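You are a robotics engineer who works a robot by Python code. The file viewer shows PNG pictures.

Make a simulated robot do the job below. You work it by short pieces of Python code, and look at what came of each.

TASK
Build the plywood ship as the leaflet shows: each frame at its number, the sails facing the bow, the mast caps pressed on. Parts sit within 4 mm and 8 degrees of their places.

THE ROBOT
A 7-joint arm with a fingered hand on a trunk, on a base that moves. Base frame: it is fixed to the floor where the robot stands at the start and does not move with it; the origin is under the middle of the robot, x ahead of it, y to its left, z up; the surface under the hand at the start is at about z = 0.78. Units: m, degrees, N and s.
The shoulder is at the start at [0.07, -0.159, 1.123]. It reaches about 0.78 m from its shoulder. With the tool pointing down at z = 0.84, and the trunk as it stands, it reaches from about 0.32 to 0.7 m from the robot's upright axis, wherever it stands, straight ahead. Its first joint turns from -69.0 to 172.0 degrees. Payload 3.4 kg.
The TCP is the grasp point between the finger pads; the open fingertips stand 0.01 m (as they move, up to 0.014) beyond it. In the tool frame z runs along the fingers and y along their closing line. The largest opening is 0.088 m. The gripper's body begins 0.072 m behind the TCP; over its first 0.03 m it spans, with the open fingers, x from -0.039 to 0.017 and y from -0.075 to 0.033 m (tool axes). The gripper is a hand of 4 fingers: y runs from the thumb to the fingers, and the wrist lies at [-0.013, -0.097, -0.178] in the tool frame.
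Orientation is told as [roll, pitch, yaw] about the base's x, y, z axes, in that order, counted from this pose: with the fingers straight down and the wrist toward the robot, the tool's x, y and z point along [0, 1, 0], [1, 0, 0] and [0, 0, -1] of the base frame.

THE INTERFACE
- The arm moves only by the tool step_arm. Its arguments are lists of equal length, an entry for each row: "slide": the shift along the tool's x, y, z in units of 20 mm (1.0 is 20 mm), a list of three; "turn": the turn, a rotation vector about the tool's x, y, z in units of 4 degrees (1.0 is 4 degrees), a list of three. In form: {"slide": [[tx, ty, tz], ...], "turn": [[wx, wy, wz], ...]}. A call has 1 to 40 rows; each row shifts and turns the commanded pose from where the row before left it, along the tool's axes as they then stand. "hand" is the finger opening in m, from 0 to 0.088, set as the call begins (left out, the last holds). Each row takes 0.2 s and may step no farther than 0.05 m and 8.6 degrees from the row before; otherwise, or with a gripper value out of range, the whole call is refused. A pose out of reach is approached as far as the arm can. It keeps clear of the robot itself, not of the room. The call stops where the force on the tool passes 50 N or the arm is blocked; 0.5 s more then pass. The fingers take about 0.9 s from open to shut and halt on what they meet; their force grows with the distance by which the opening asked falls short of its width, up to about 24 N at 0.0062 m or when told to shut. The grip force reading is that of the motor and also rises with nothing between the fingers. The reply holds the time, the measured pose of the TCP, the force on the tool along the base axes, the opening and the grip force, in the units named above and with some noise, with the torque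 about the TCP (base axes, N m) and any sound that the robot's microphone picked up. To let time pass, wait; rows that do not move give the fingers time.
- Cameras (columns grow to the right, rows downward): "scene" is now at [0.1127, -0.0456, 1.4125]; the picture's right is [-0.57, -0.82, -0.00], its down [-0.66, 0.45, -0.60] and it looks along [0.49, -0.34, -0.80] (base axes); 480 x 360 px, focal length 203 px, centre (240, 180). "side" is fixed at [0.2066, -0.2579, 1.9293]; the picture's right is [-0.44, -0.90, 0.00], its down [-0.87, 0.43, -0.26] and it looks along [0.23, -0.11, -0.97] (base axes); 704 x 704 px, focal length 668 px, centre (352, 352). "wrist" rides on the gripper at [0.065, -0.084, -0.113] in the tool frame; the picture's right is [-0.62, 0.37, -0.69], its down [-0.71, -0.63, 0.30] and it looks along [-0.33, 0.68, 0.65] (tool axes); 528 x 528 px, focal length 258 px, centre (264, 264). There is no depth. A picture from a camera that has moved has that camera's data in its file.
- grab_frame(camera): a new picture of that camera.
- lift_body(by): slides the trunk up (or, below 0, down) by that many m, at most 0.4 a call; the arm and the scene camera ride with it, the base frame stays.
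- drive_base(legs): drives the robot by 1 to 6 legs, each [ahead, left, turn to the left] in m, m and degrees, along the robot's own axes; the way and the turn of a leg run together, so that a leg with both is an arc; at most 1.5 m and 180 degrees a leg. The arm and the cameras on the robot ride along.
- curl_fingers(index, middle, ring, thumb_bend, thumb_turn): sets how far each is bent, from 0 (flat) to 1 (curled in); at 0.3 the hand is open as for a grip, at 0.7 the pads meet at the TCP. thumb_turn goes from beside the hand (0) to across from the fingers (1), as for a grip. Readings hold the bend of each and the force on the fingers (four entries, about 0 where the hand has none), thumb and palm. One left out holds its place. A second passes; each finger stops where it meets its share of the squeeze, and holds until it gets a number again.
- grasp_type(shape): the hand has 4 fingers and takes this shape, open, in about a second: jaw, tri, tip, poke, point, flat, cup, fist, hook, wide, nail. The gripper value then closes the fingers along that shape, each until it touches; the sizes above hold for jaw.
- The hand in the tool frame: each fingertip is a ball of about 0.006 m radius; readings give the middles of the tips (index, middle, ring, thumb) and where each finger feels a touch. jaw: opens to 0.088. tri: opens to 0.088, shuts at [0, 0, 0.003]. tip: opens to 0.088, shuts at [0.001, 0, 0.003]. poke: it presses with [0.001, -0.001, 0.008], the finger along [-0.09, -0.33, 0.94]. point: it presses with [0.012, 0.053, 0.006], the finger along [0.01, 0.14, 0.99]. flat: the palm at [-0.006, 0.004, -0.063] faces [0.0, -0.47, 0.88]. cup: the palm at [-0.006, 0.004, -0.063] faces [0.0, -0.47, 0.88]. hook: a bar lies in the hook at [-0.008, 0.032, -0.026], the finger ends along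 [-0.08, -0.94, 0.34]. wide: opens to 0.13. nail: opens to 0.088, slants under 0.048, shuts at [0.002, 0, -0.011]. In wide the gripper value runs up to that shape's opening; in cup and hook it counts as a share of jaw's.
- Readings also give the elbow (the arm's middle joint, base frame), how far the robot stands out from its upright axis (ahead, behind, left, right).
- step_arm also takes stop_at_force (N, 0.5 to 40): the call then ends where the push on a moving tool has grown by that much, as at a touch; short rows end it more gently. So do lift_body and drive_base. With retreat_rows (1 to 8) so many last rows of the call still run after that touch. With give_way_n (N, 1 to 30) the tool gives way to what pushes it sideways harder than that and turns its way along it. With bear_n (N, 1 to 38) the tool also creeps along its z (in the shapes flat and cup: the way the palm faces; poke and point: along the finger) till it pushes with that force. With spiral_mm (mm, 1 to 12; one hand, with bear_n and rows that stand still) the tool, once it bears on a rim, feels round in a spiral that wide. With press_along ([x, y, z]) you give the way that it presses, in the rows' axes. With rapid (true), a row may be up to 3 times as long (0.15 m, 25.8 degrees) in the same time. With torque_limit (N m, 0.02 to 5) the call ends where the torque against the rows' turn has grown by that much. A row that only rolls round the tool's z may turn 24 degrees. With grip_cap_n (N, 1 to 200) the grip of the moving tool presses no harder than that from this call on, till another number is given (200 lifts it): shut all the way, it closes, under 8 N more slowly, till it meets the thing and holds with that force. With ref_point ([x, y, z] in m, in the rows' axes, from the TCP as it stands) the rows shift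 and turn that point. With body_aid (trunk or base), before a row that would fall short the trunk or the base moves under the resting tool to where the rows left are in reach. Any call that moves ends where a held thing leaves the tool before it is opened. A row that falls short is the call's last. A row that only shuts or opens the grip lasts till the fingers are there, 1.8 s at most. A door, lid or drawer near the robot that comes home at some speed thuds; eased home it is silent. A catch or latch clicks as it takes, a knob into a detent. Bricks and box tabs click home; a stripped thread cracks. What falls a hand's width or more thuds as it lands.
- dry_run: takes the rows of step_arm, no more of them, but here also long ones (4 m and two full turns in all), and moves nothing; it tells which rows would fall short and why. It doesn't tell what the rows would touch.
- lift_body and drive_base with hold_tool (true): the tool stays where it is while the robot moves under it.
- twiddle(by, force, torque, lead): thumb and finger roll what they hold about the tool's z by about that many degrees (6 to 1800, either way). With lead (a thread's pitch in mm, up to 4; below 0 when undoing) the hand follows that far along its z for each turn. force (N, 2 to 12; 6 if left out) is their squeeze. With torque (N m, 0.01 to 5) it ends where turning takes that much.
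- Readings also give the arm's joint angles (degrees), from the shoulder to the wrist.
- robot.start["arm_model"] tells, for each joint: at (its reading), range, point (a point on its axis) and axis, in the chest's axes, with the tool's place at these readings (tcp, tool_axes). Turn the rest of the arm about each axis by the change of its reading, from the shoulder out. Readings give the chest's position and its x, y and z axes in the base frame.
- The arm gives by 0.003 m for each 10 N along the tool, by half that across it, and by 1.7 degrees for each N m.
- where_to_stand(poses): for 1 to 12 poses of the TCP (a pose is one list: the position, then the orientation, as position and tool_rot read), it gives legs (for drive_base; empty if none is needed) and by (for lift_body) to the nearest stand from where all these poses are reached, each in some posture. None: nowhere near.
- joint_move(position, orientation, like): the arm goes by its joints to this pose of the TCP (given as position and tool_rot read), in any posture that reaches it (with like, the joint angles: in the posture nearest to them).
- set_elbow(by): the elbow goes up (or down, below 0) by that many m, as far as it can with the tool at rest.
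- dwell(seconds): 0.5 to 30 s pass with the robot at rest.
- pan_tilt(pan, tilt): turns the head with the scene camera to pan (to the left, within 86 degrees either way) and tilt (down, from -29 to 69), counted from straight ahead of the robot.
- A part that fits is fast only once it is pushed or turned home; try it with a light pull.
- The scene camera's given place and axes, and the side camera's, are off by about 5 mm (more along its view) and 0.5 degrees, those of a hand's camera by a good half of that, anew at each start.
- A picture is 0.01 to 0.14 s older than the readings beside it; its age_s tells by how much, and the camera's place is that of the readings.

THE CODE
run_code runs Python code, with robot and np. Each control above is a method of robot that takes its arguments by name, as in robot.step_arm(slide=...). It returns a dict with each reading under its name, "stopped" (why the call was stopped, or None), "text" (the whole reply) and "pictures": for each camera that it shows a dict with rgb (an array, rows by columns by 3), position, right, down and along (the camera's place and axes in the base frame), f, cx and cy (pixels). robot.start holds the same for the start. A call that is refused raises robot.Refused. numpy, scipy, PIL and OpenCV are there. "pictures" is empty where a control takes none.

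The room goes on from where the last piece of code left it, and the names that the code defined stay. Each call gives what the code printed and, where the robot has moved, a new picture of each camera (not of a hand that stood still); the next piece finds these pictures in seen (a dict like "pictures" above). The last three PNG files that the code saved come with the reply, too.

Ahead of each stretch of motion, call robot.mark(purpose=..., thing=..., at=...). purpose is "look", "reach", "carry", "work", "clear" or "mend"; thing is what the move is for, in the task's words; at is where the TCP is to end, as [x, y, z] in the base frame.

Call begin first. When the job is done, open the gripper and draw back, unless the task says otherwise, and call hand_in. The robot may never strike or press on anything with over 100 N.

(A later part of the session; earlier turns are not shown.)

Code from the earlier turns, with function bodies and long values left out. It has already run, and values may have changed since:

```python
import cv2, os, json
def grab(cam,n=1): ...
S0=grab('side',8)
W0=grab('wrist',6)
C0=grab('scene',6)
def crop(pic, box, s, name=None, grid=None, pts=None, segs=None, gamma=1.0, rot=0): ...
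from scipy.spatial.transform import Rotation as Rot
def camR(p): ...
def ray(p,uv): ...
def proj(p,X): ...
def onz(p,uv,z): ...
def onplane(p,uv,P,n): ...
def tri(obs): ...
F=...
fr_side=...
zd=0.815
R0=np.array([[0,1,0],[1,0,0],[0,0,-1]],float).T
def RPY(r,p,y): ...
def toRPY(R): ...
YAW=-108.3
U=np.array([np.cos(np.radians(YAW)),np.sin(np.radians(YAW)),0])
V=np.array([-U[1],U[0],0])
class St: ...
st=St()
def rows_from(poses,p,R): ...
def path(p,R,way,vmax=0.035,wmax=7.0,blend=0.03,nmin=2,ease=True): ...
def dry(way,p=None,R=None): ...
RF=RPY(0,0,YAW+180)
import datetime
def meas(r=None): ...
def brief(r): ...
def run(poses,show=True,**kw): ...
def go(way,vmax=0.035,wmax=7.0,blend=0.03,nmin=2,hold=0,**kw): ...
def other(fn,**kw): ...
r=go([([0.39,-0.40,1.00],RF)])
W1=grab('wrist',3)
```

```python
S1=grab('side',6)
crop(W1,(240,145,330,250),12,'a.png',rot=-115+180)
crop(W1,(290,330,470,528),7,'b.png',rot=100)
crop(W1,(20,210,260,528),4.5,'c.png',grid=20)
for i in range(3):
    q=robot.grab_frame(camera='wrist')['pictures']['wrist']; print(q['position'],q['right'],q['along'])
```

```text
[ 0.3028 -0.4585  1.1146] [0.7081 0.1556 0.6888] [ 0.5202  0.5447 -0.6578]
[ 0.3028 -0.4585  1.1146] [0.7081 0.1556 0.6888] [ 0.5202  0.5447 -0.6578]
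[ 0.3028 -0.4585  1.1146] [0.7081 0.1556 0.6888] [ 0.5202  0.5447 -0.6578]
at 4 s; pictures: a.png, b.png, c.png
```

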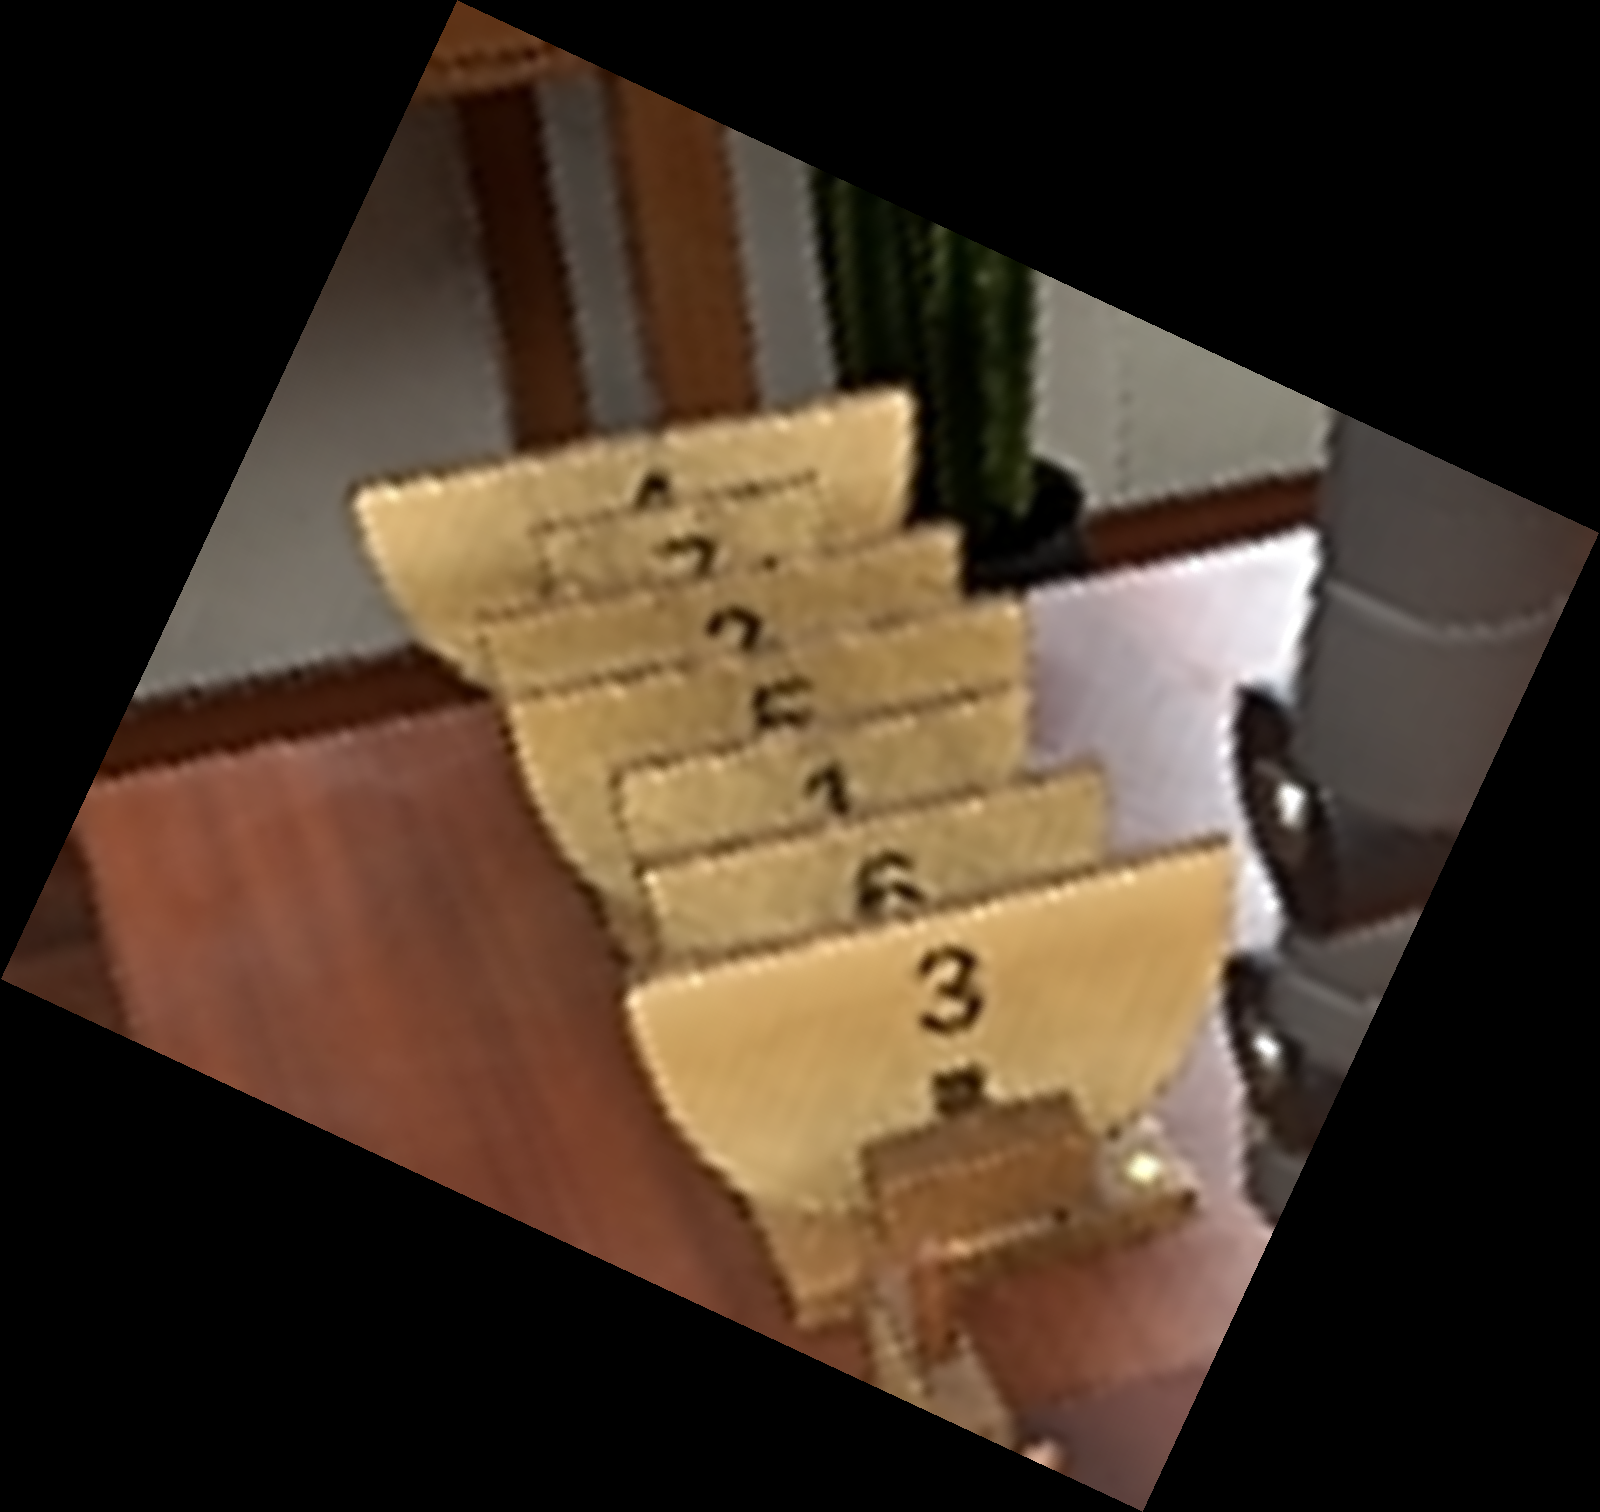

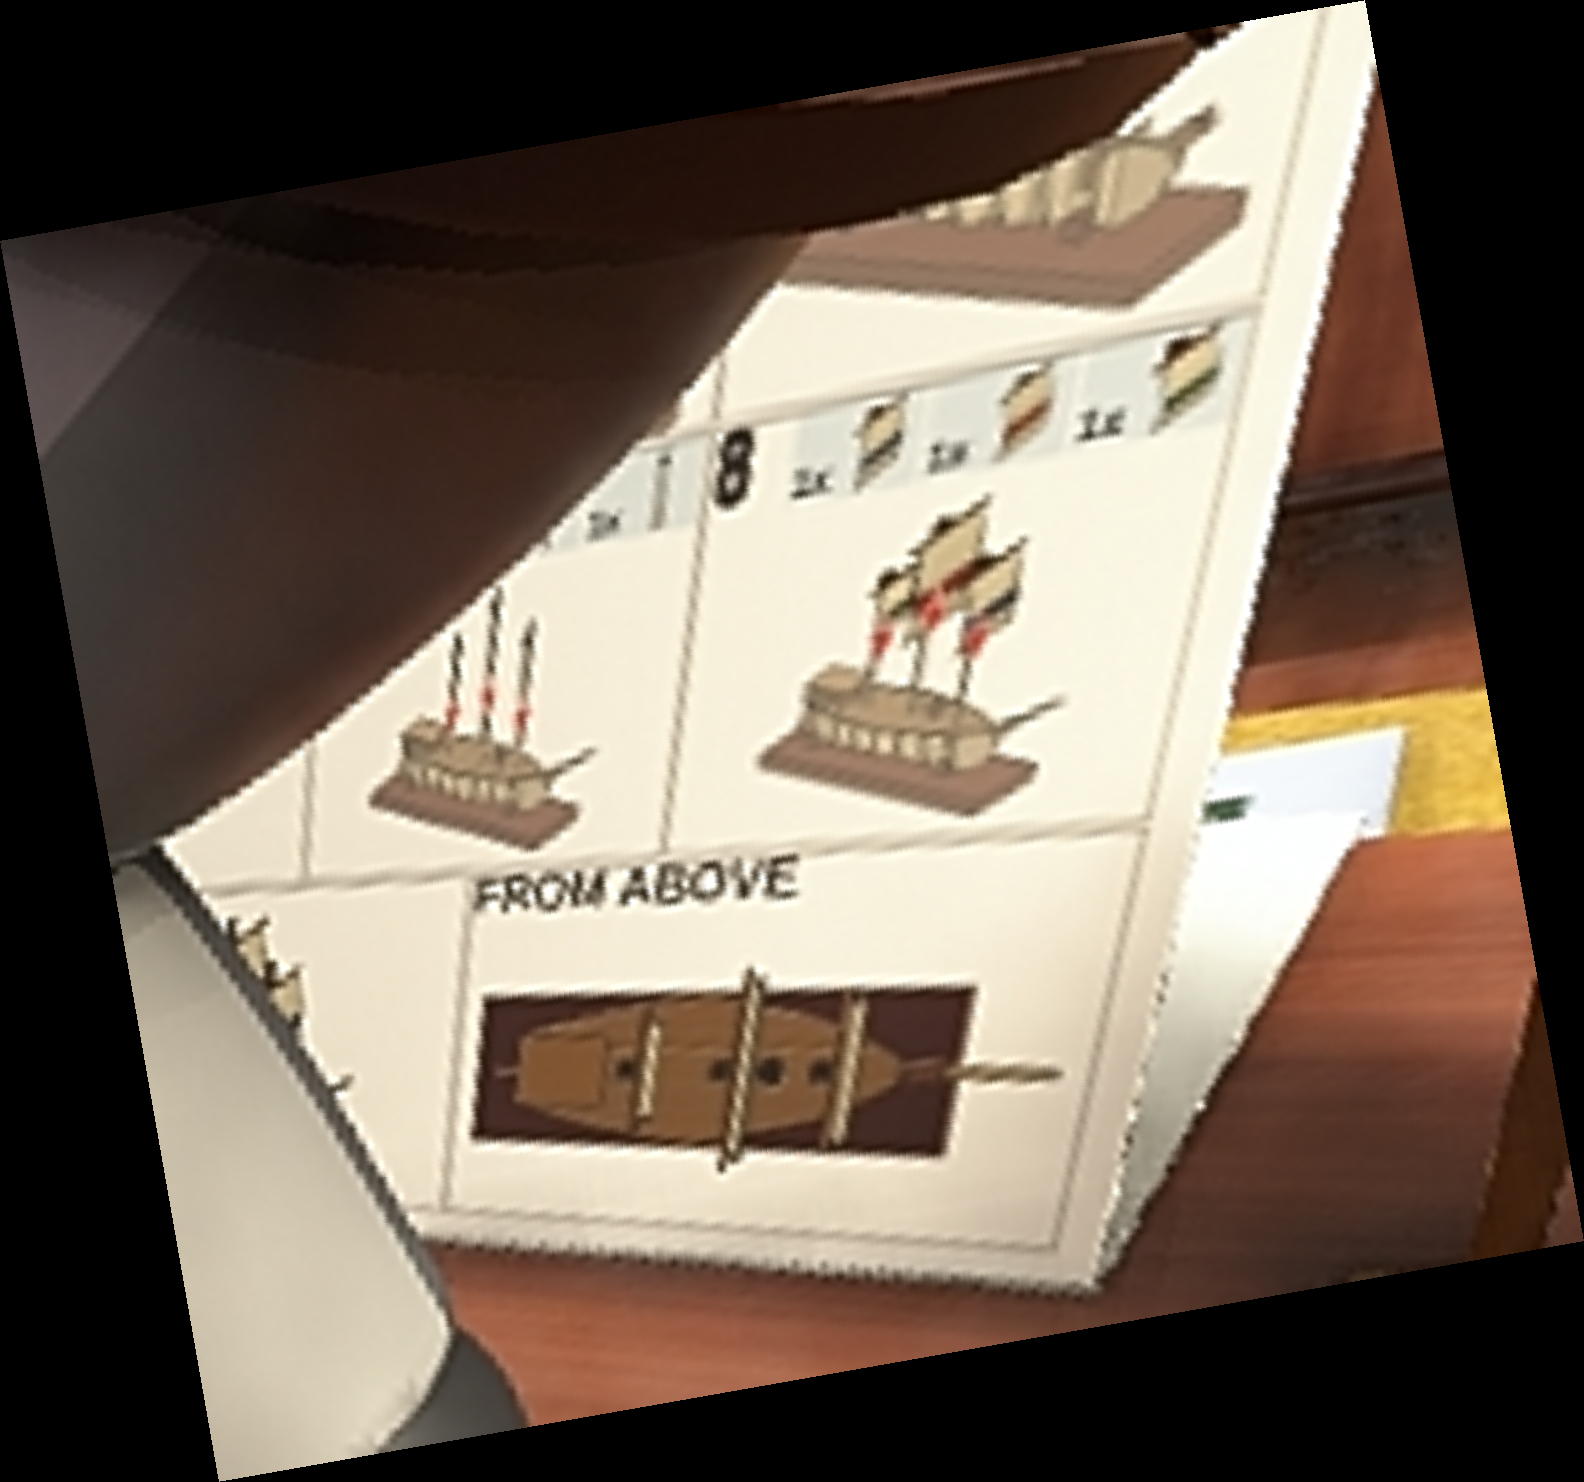

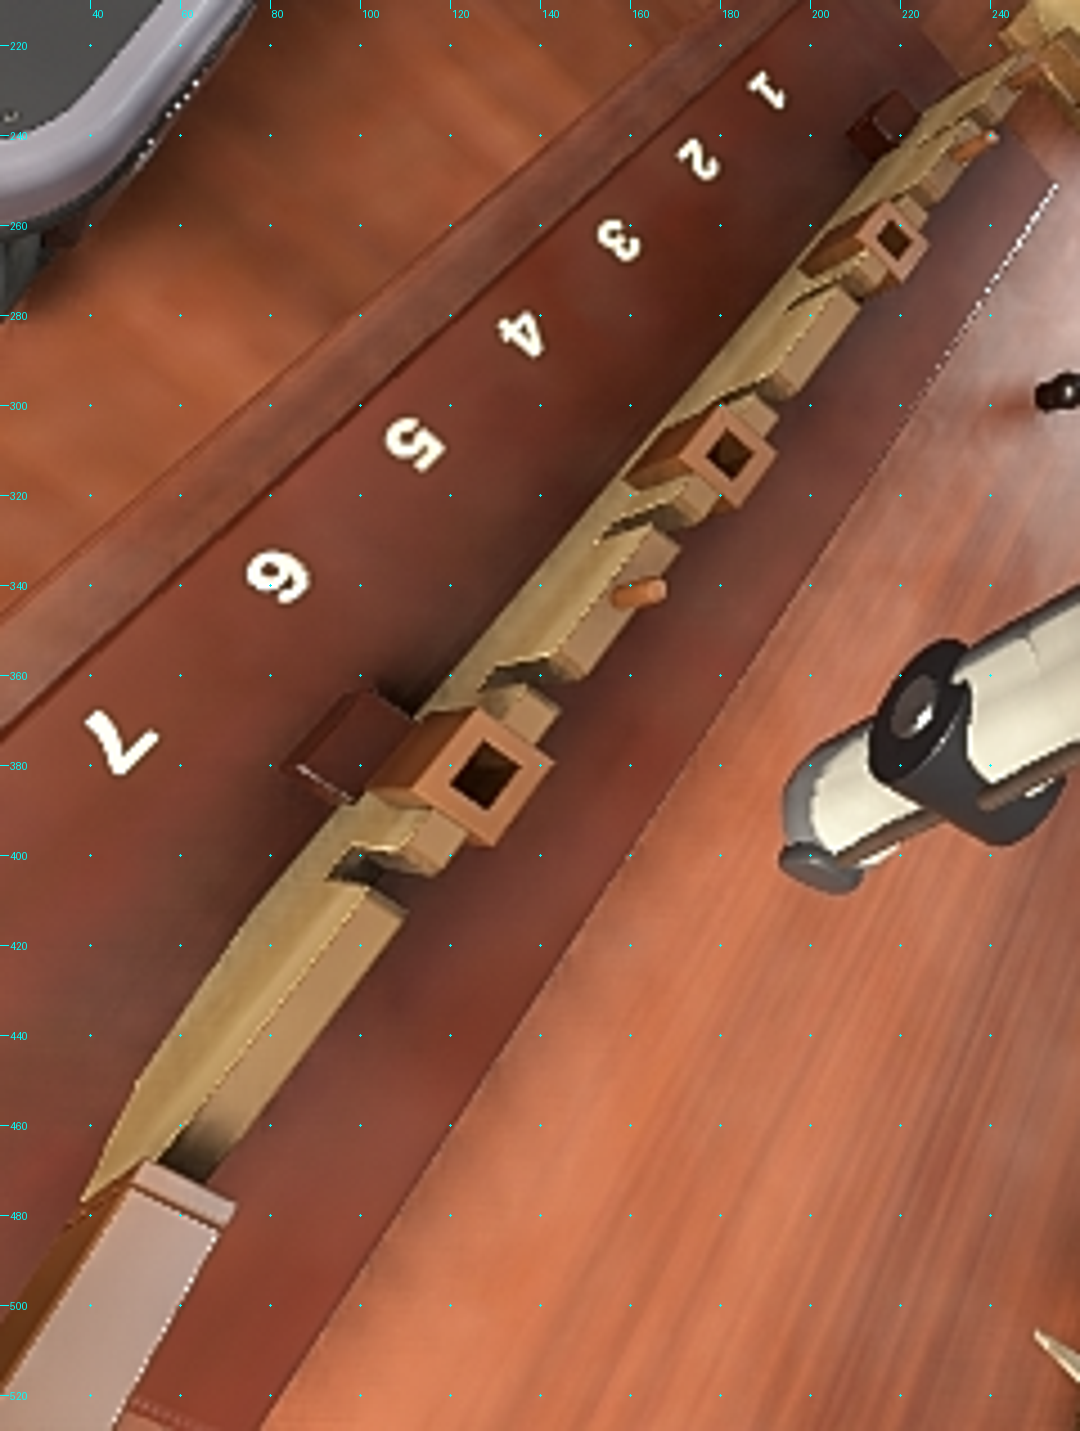

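```python
r=go([([0.54,-0.09,0.935],RF)])
r=other('grasp_type',shape='tri'); print(r['fingertips'],r['bend'])
W2=grab('wrist',3)
```

```text
t 6.8 stop None pos [ 0.5408 -0.0886  0.9332] rot [0.2, 0.4, 71.7] cmd-meas mm [-0.8 -1.4  1.8] F [0.0, -0.8, 0.0] M [0.02, -0.02, 0.06] w 0.088 g 0.1 ff [0.0, 0.0, 0.0, 0.1, 0.1, 0.1]
    {"joints allow a turn about the tool's z of": [50.0, -110.0]}
t 7.7 stop None pos [ 0.5409 -0.0887  0.9336] rot [0.1, 0.3, 71.7] cmd-meas mm [-0.9 -1.3  1.4] F [0.5, -0.7, -0.6] M [-0.01, 0.02, -0.01] w 0.0861 g 0.1 ff [0.0, 0.0, 0.0, 0.0, 0.1, 0.0]
[[0.0071, 0.0486, 0.0025], [-0.0069, 0.0495, 0.0025], [-0.0215, -0.0059, -0.0441], [-0.0007, -0.0502, 0.0006]] [0.31, 0.3, 0.93, 0.3, 0.97]
at 8 s; pictures: scene, wrist, side
```

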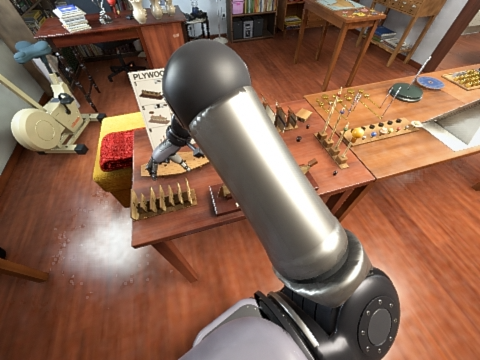

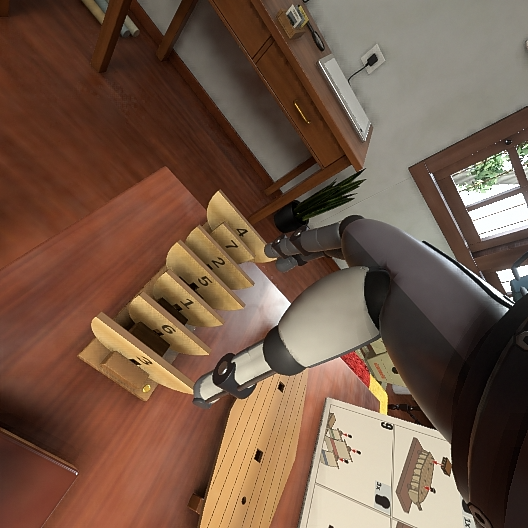

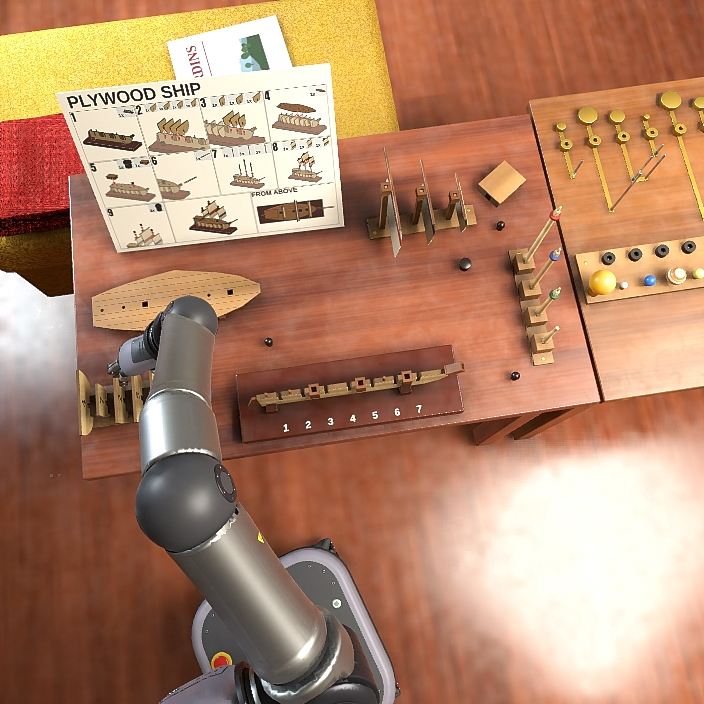

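```python
crop(W2,(70,270,230,410),9,'a.png',grid=10)
crop(W2,(150,180,290,320),10,'b.png',grid=10)
crop(W1,(70,290,200,420),11,'c.png',grid=10)
```

```text
at 8 s; pictures: a.png, b.png, c.png
```

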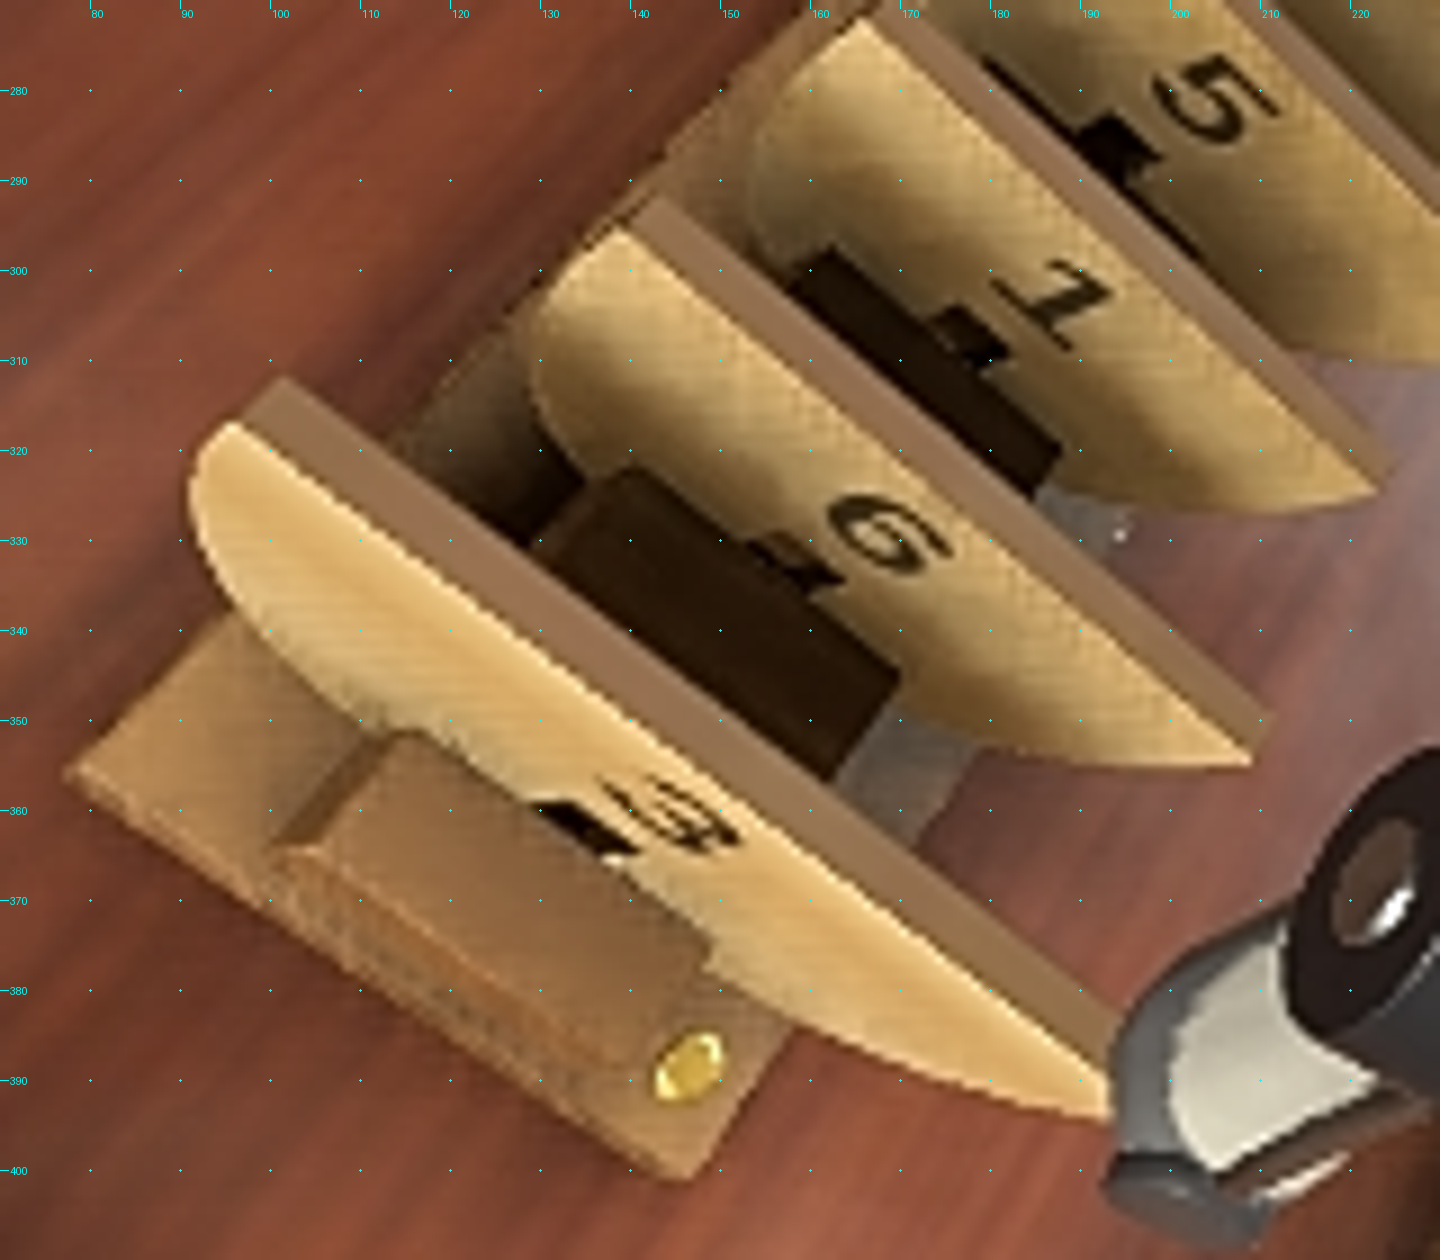

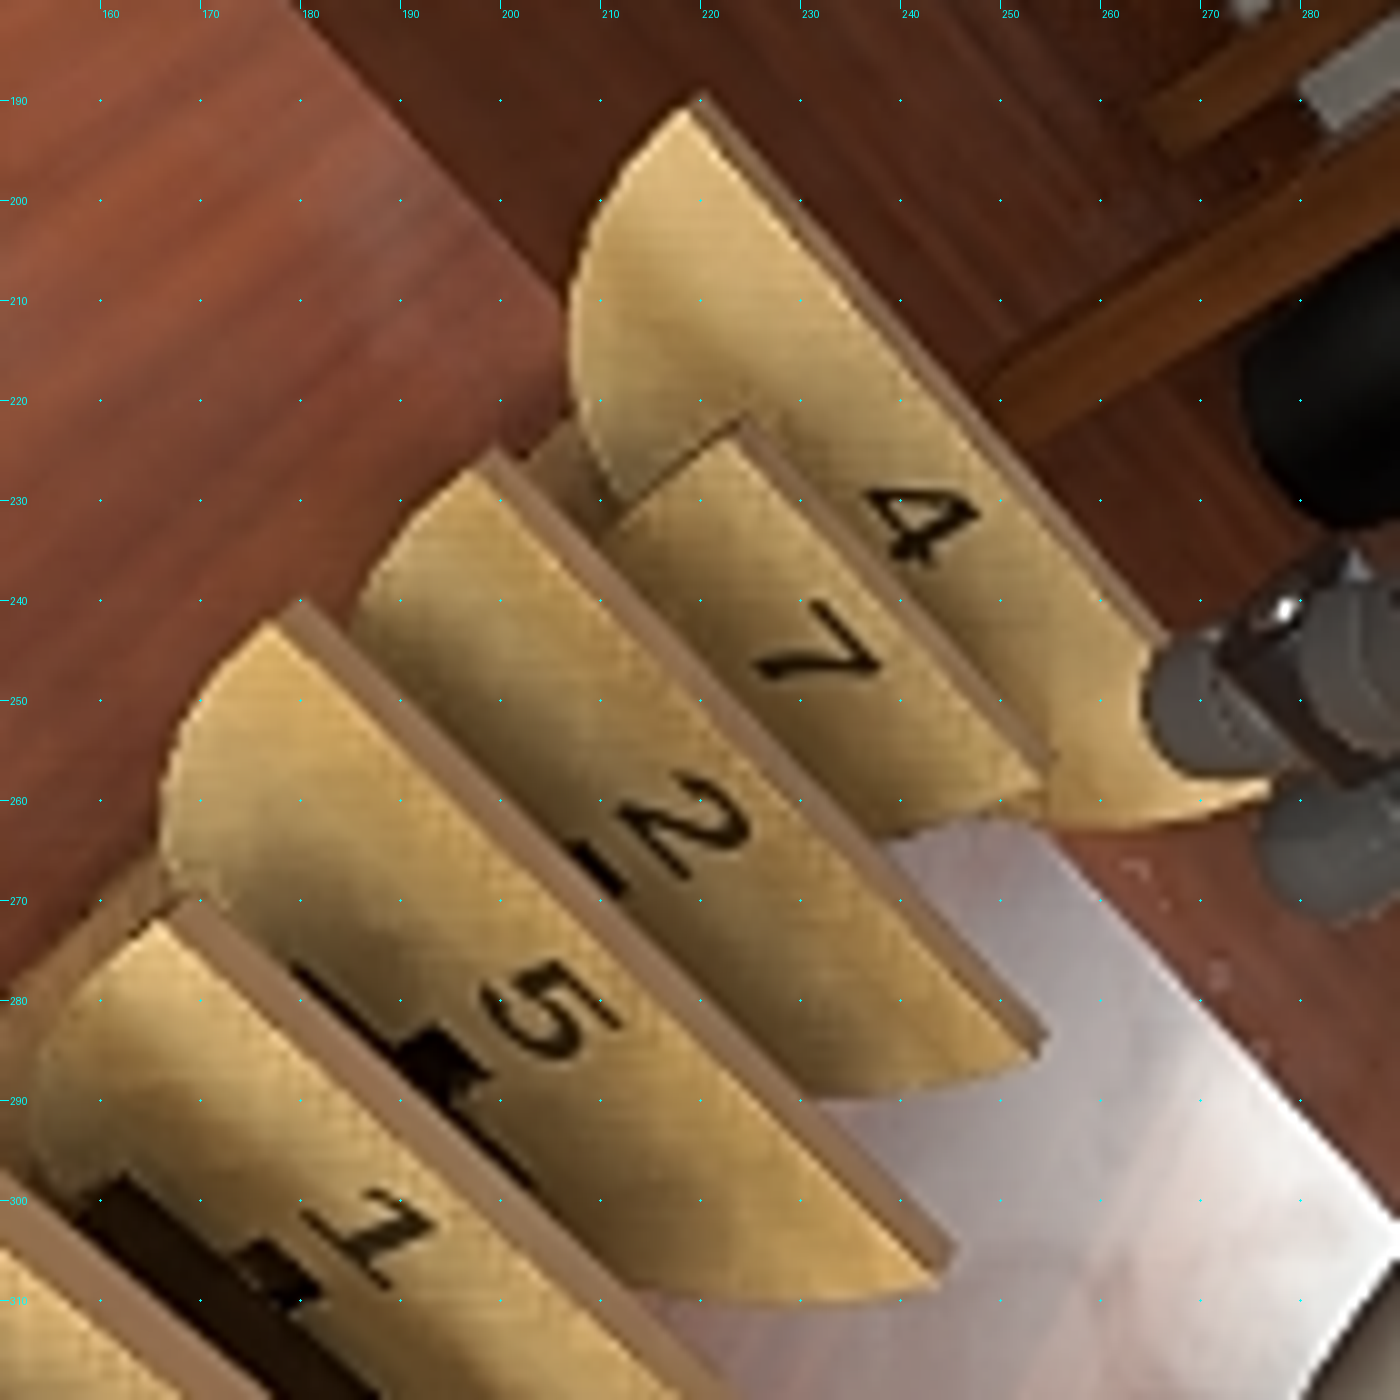

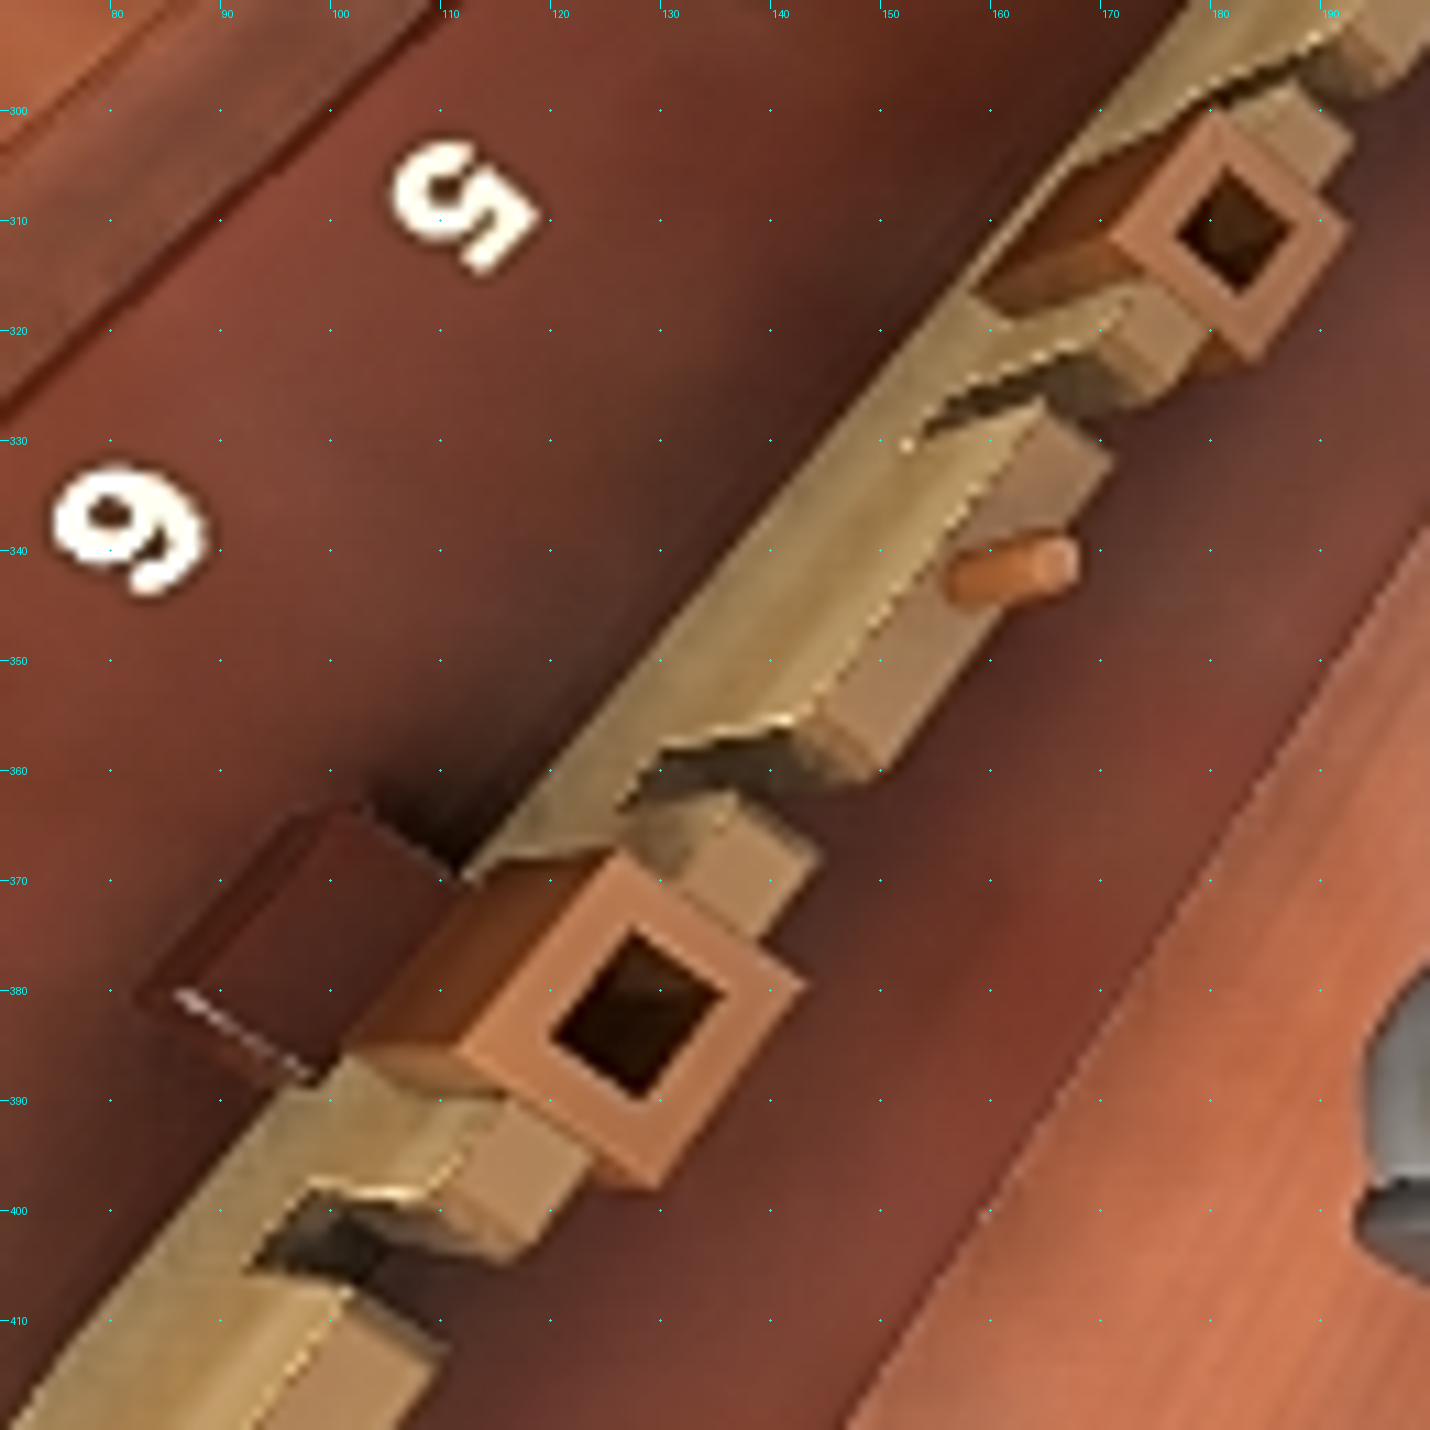

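```python
from scipy import ndimage as ndi
def blob(pic,uv,rad,kind='dark',ch=None,S=8,frac=0.5):
    a=pic['rgb'].astype(np.float32); g=a[...,2] if kind=='white' else (a[...,0] if ch is None else a[...,ch])
    x0=int(uv[0]-rad);y0=int(uv[1]-rad);n=int(2*rad+2)
    x0=max(x0,0);y0=max(y0,0)
    sub=g[y0:y0+n,x0:x0+n]; big=cv2.resize(sub,None,fx=S,fy=S,interpolation=cv2.INTER_CUBIC)
    cx,cy=int((uv[0]-x0)*S),int((uv[1]-y0)*S)
    if kind=='white':
        th=(np.percentile(big,98)+np.percentile(big,20))/2; m=big>th
        yy,xx=np.nonzero(m)
    else:
        lo=big[max(cy-S,0):cy+S,max(cx-S,0):cx+S].min(); hi=np.percentile(big,75); th=lo+(hi-lo)*frac
        lab,_=ndi.label(big<th); m=lab==lab[cy,cx]; yy,xx=np.nonzero(m)
    return (x0+(xx.mean()+.5)/S, y0+(yy.mean()+.5)/S)
cams={'S':S0,'C':C0,'W0':W0,'W1':W1,'W2':W2}
OBS={}  # name -> {cam:(u,v,sigma)}
def add(n,c,uv,s=0.4): OBS.setdefault(n,{})[c]=(uv[0],uv[1],s)
for n in ['m1','m2','m3']:
    for c,uv,rad in zip(['S','C','W0'],F[n],[4.5,2,8]):
        add(n,c,blob(cams[c],uv,rad) if c!='C' else uv,0.2 if c!='C' else .5)
for n,uv,rad in [('m1',(218.6,263.3),6),('m2',(182,310.8),8),('m3',(127.8,382.2),11)]: add(n,'W1',blob(W1,uv,rad),0.2)
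nS=[(286,428),(308.3,424.7),(330.7,421.4),(353,418.3),(375,415),(397.3,412.1),(419,408.5)]
nC=[(237,205),(247.4,202),(258,199.3),(268.5,196.5),(278.5,194),(288.4,191.4),(298.1,188.7)]
nW1=[(190.5,230),(175,245.5),(157.5,263.5),(136,284),(112,308.6),(81.7,338),(47,374.7)]
for i in range(7):
    n='n%d'%(i+1); add(n,'S',blob(S0,nS[i],6.5,'white'),.25); add(n,'C',blob(C0,nC[i],2.8,'white'),.4); add(n,'W1',blob(W1,nW1[i],[6,6.5,7,8,9,10,11][i],'white'),.25)
for n,uv in [('n4',(9.5,241.6)),('n5',(26,267)),('n6',(42,292)),('n7',(58.5,315.8))]: add(n,'W0',blob(W0,uv,9,'white'),.25)
for n in ['dh1','dh2','ds1','ds2','dh3','ds3']:
    for c,uv,rad in zip(['S','C','W0'],F[n],[5,3,5.5]): add(n,c,blob(cams[c],uv,rad),0.2 if c!='C' else .3)
for n,uv in [('dh1',(287,372)),('dh2',(285,378)),('ds1',(281.3,387)),('ds2',(259,455.5)),('dh3',(243.5,500.5))]:
    pass
crop(W2,(180,360,320,528),8,'a.png',grid=10)
print(OBS)
Xd={n:tri([(cams[c],o[:2]) for c,o in OBS[n].items()])[0] for n in ['dh1','dh2','ds1','ds2','dh3','ds3']}
for n in Xd: print(n,proj(W2,Xd[n]))
crop(W1,(240,145,330,250),12,'b.png',grid=10)
crop(W2,(0,400,110,528),8,'c.png',grid=10)
```

```text
{'m1': {'S': (np.float64(314.0403846153846), np.float64(389.3526442307692), 0.2), 'C': (249.6, 179.1, 0.5), 'W0': (np.float64(32.00001864002386), np.float64(170.0344654041157), 0.2), 'W1': (np.float64(218.7235908353609), np.float64(263.35097323600974), 0.2)}, 'm2': {'S': (np.float64(360.65266007532955), np.float64(382.8483600125549), 0.2), 'C': (270.9, 173.9, 0.5), 'W0': (np.float64(65.975919179939), np.float64(224.70952643171807), 0.2), 'W1': (np.float64(182.17196780708008), np.float64(311.1621079828938), 0.2)}, 'm3': {'S': (np.float64(407.1083518753973), np.float64(376.35652415766054), 0.2), 'C': (291.8, 169.0, 0.5), 'W0': (np.float64(98.34920708955224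), np.float64(277.0041044776119), 0.2), 'W1': (np.float64(127.77966262319939), np.float64(382.4162560020217), 0.2)}, 'n1': {'S': (np.float64(286.00134248210026), np.float64(428.2406026252983), 0.25), 'C': (np.float64(237.15566770186336), np.float64(204.98900103519668), 0.4), 'W1': (np.float64(190.5197274031564), np.float64(230.14051291248205), 0.25)}, 'n2': {'S': (np.float64(308.3627144388849), np.float64(424.88853645461046), 0.25), 'C': (np.float64(247.60801509769095), np.float64(202.27120337477797), 0.4), 'W1': (np.float64(175.19759516460906), np.float64(245.4948559670782), 0.25)}, 'n3': {'S': (np.float64(330.90478307254625), np.float64(421.58045874822193), 0.25), 'C': (np.float64(258.3362843551797), np.float64(199.48586152219872), 0.4), 'W1': (np.float64(157.2747831146847), np.float64(263.5096540414727), 0.25)}, 'n4': {'S': (np.float64(353.154541015625), np.float64(418.5341796875), 0.25), 'C': (np.float64(268.55486252545825), np.float64(196.80562627291243), 0.4), 'W1': (np.float64(136.146818787475), np.float64(284.1840856095936), 0.25), 'W0': (np.float64(9.14753615215341), np.float64(241.6897005658598), 0.25)}, 'n5': {'S': (np.float64(375.1932264397906), np.float64(415.227012434555), 0.25), 'C': (np.float64(278.6460113960114), np.float64(194.8760683760684), 0.4), 'W1': (np.float64(111.88100266142096), np.float64(308.49787375607497), 0.25), 'W0': (np.float64(25.880252562225476), np.float64(266.88717057101024), 0.25)}, 'n6': {'S': (np.float64(397.2435179257362), np.float64(412.25816261203585), 0.25), 'C': (np.float64(288.52797379032256), np.float64(191.52772177419354), 0.4), 'W1': (np.float64(81.88020735377093), np.float64(337.7823608237728), 0.25), 'W0': (np.float64(41.890792211652794), np.float64(292.01594084423306), 0.25)}, 'n7': {'S': (np.float64(419.33725144987574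), np.float64(408.30721830985914), 0.25), 'C': (np.float64(299.0913854805726), np.float64(189.38151840490798), 0.4), 'W1': (np.float64(46.34960593303309), np.float64(375.21753230859605), 0.25), 'W0': (np.float64(59.11149872177248), np.float64(316.1722677886664), 0.25)}, 'dh1': {'S': (np.float64(102.11299875311721), np.float64(310.3923004987531), 0.2), 'C': (np.float64(145.43892045454547), np.float64(169.5390625), 0.3), 'W0': (np.float64(56.68215460526316), np.float64(6.405427631578948), 0.2)}, 'dh2': {'S': (np.float64(123.57380490956072), np.float64(307.3364018087855), 0.2), 'C': (np.float64(155.45366379310346), np.float64(167.44288793103448), 0.3), 'W0': (np.float64(67.67652821316615), np.float64(25.711010971786834), 0.2)}, 'ds1': {'S': (np.float64(145.10102339181287), np.float64(304.25701754385966), 0.2), 'C': (np.float64(165.48228193146417), np.float64(165.28757788161994), 0.3), 'W0': (np.float64(78.90300707547169), np.float64(45.00530660377358), 0.2)}, 'ds2': {'S': (np.float64(187.7412799631223), np.float64(298.322487707437), 0.2), 'C': (np.float64(184.6799603174603), np.float64(161.05019841269842), 0.3), 'W0': (np.float64(100.58342006661115), np.float64(82.5158721898418), 0.2)}, 'dh3': {'S': (np.float64(208.88125), np.float64(295.2260416666667), 0.2), 'C': (np.float64(194.1012658227848), np.float64(159.05933544303798), 0.3), 'W0': (np.float64(111.2984693877551), np.float64(100.85501700680273), 0.2)}, 'ds3': {'S': (np.float64(230.19253355704697), np.float64(292.1788056741916), 0.2), 'C': (np.float64(203.2236747851003), np.float64(156.92603868194843), 0.3), 'W0': (np.float64(121.61906059285091), np.float64(118.79451830863121), 0.2)}}
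dh1 [300.7593 338.7595]
dh2 [293.2476 362.241 ]
ds1 [284.5289 389.9052]
ds2 [262.0702 460.3841]
dh3 [247.4401 506.5507]
ds3 [229.3691 563.9798]
at 8 s; pictures: a.png, b.png, c.png
```

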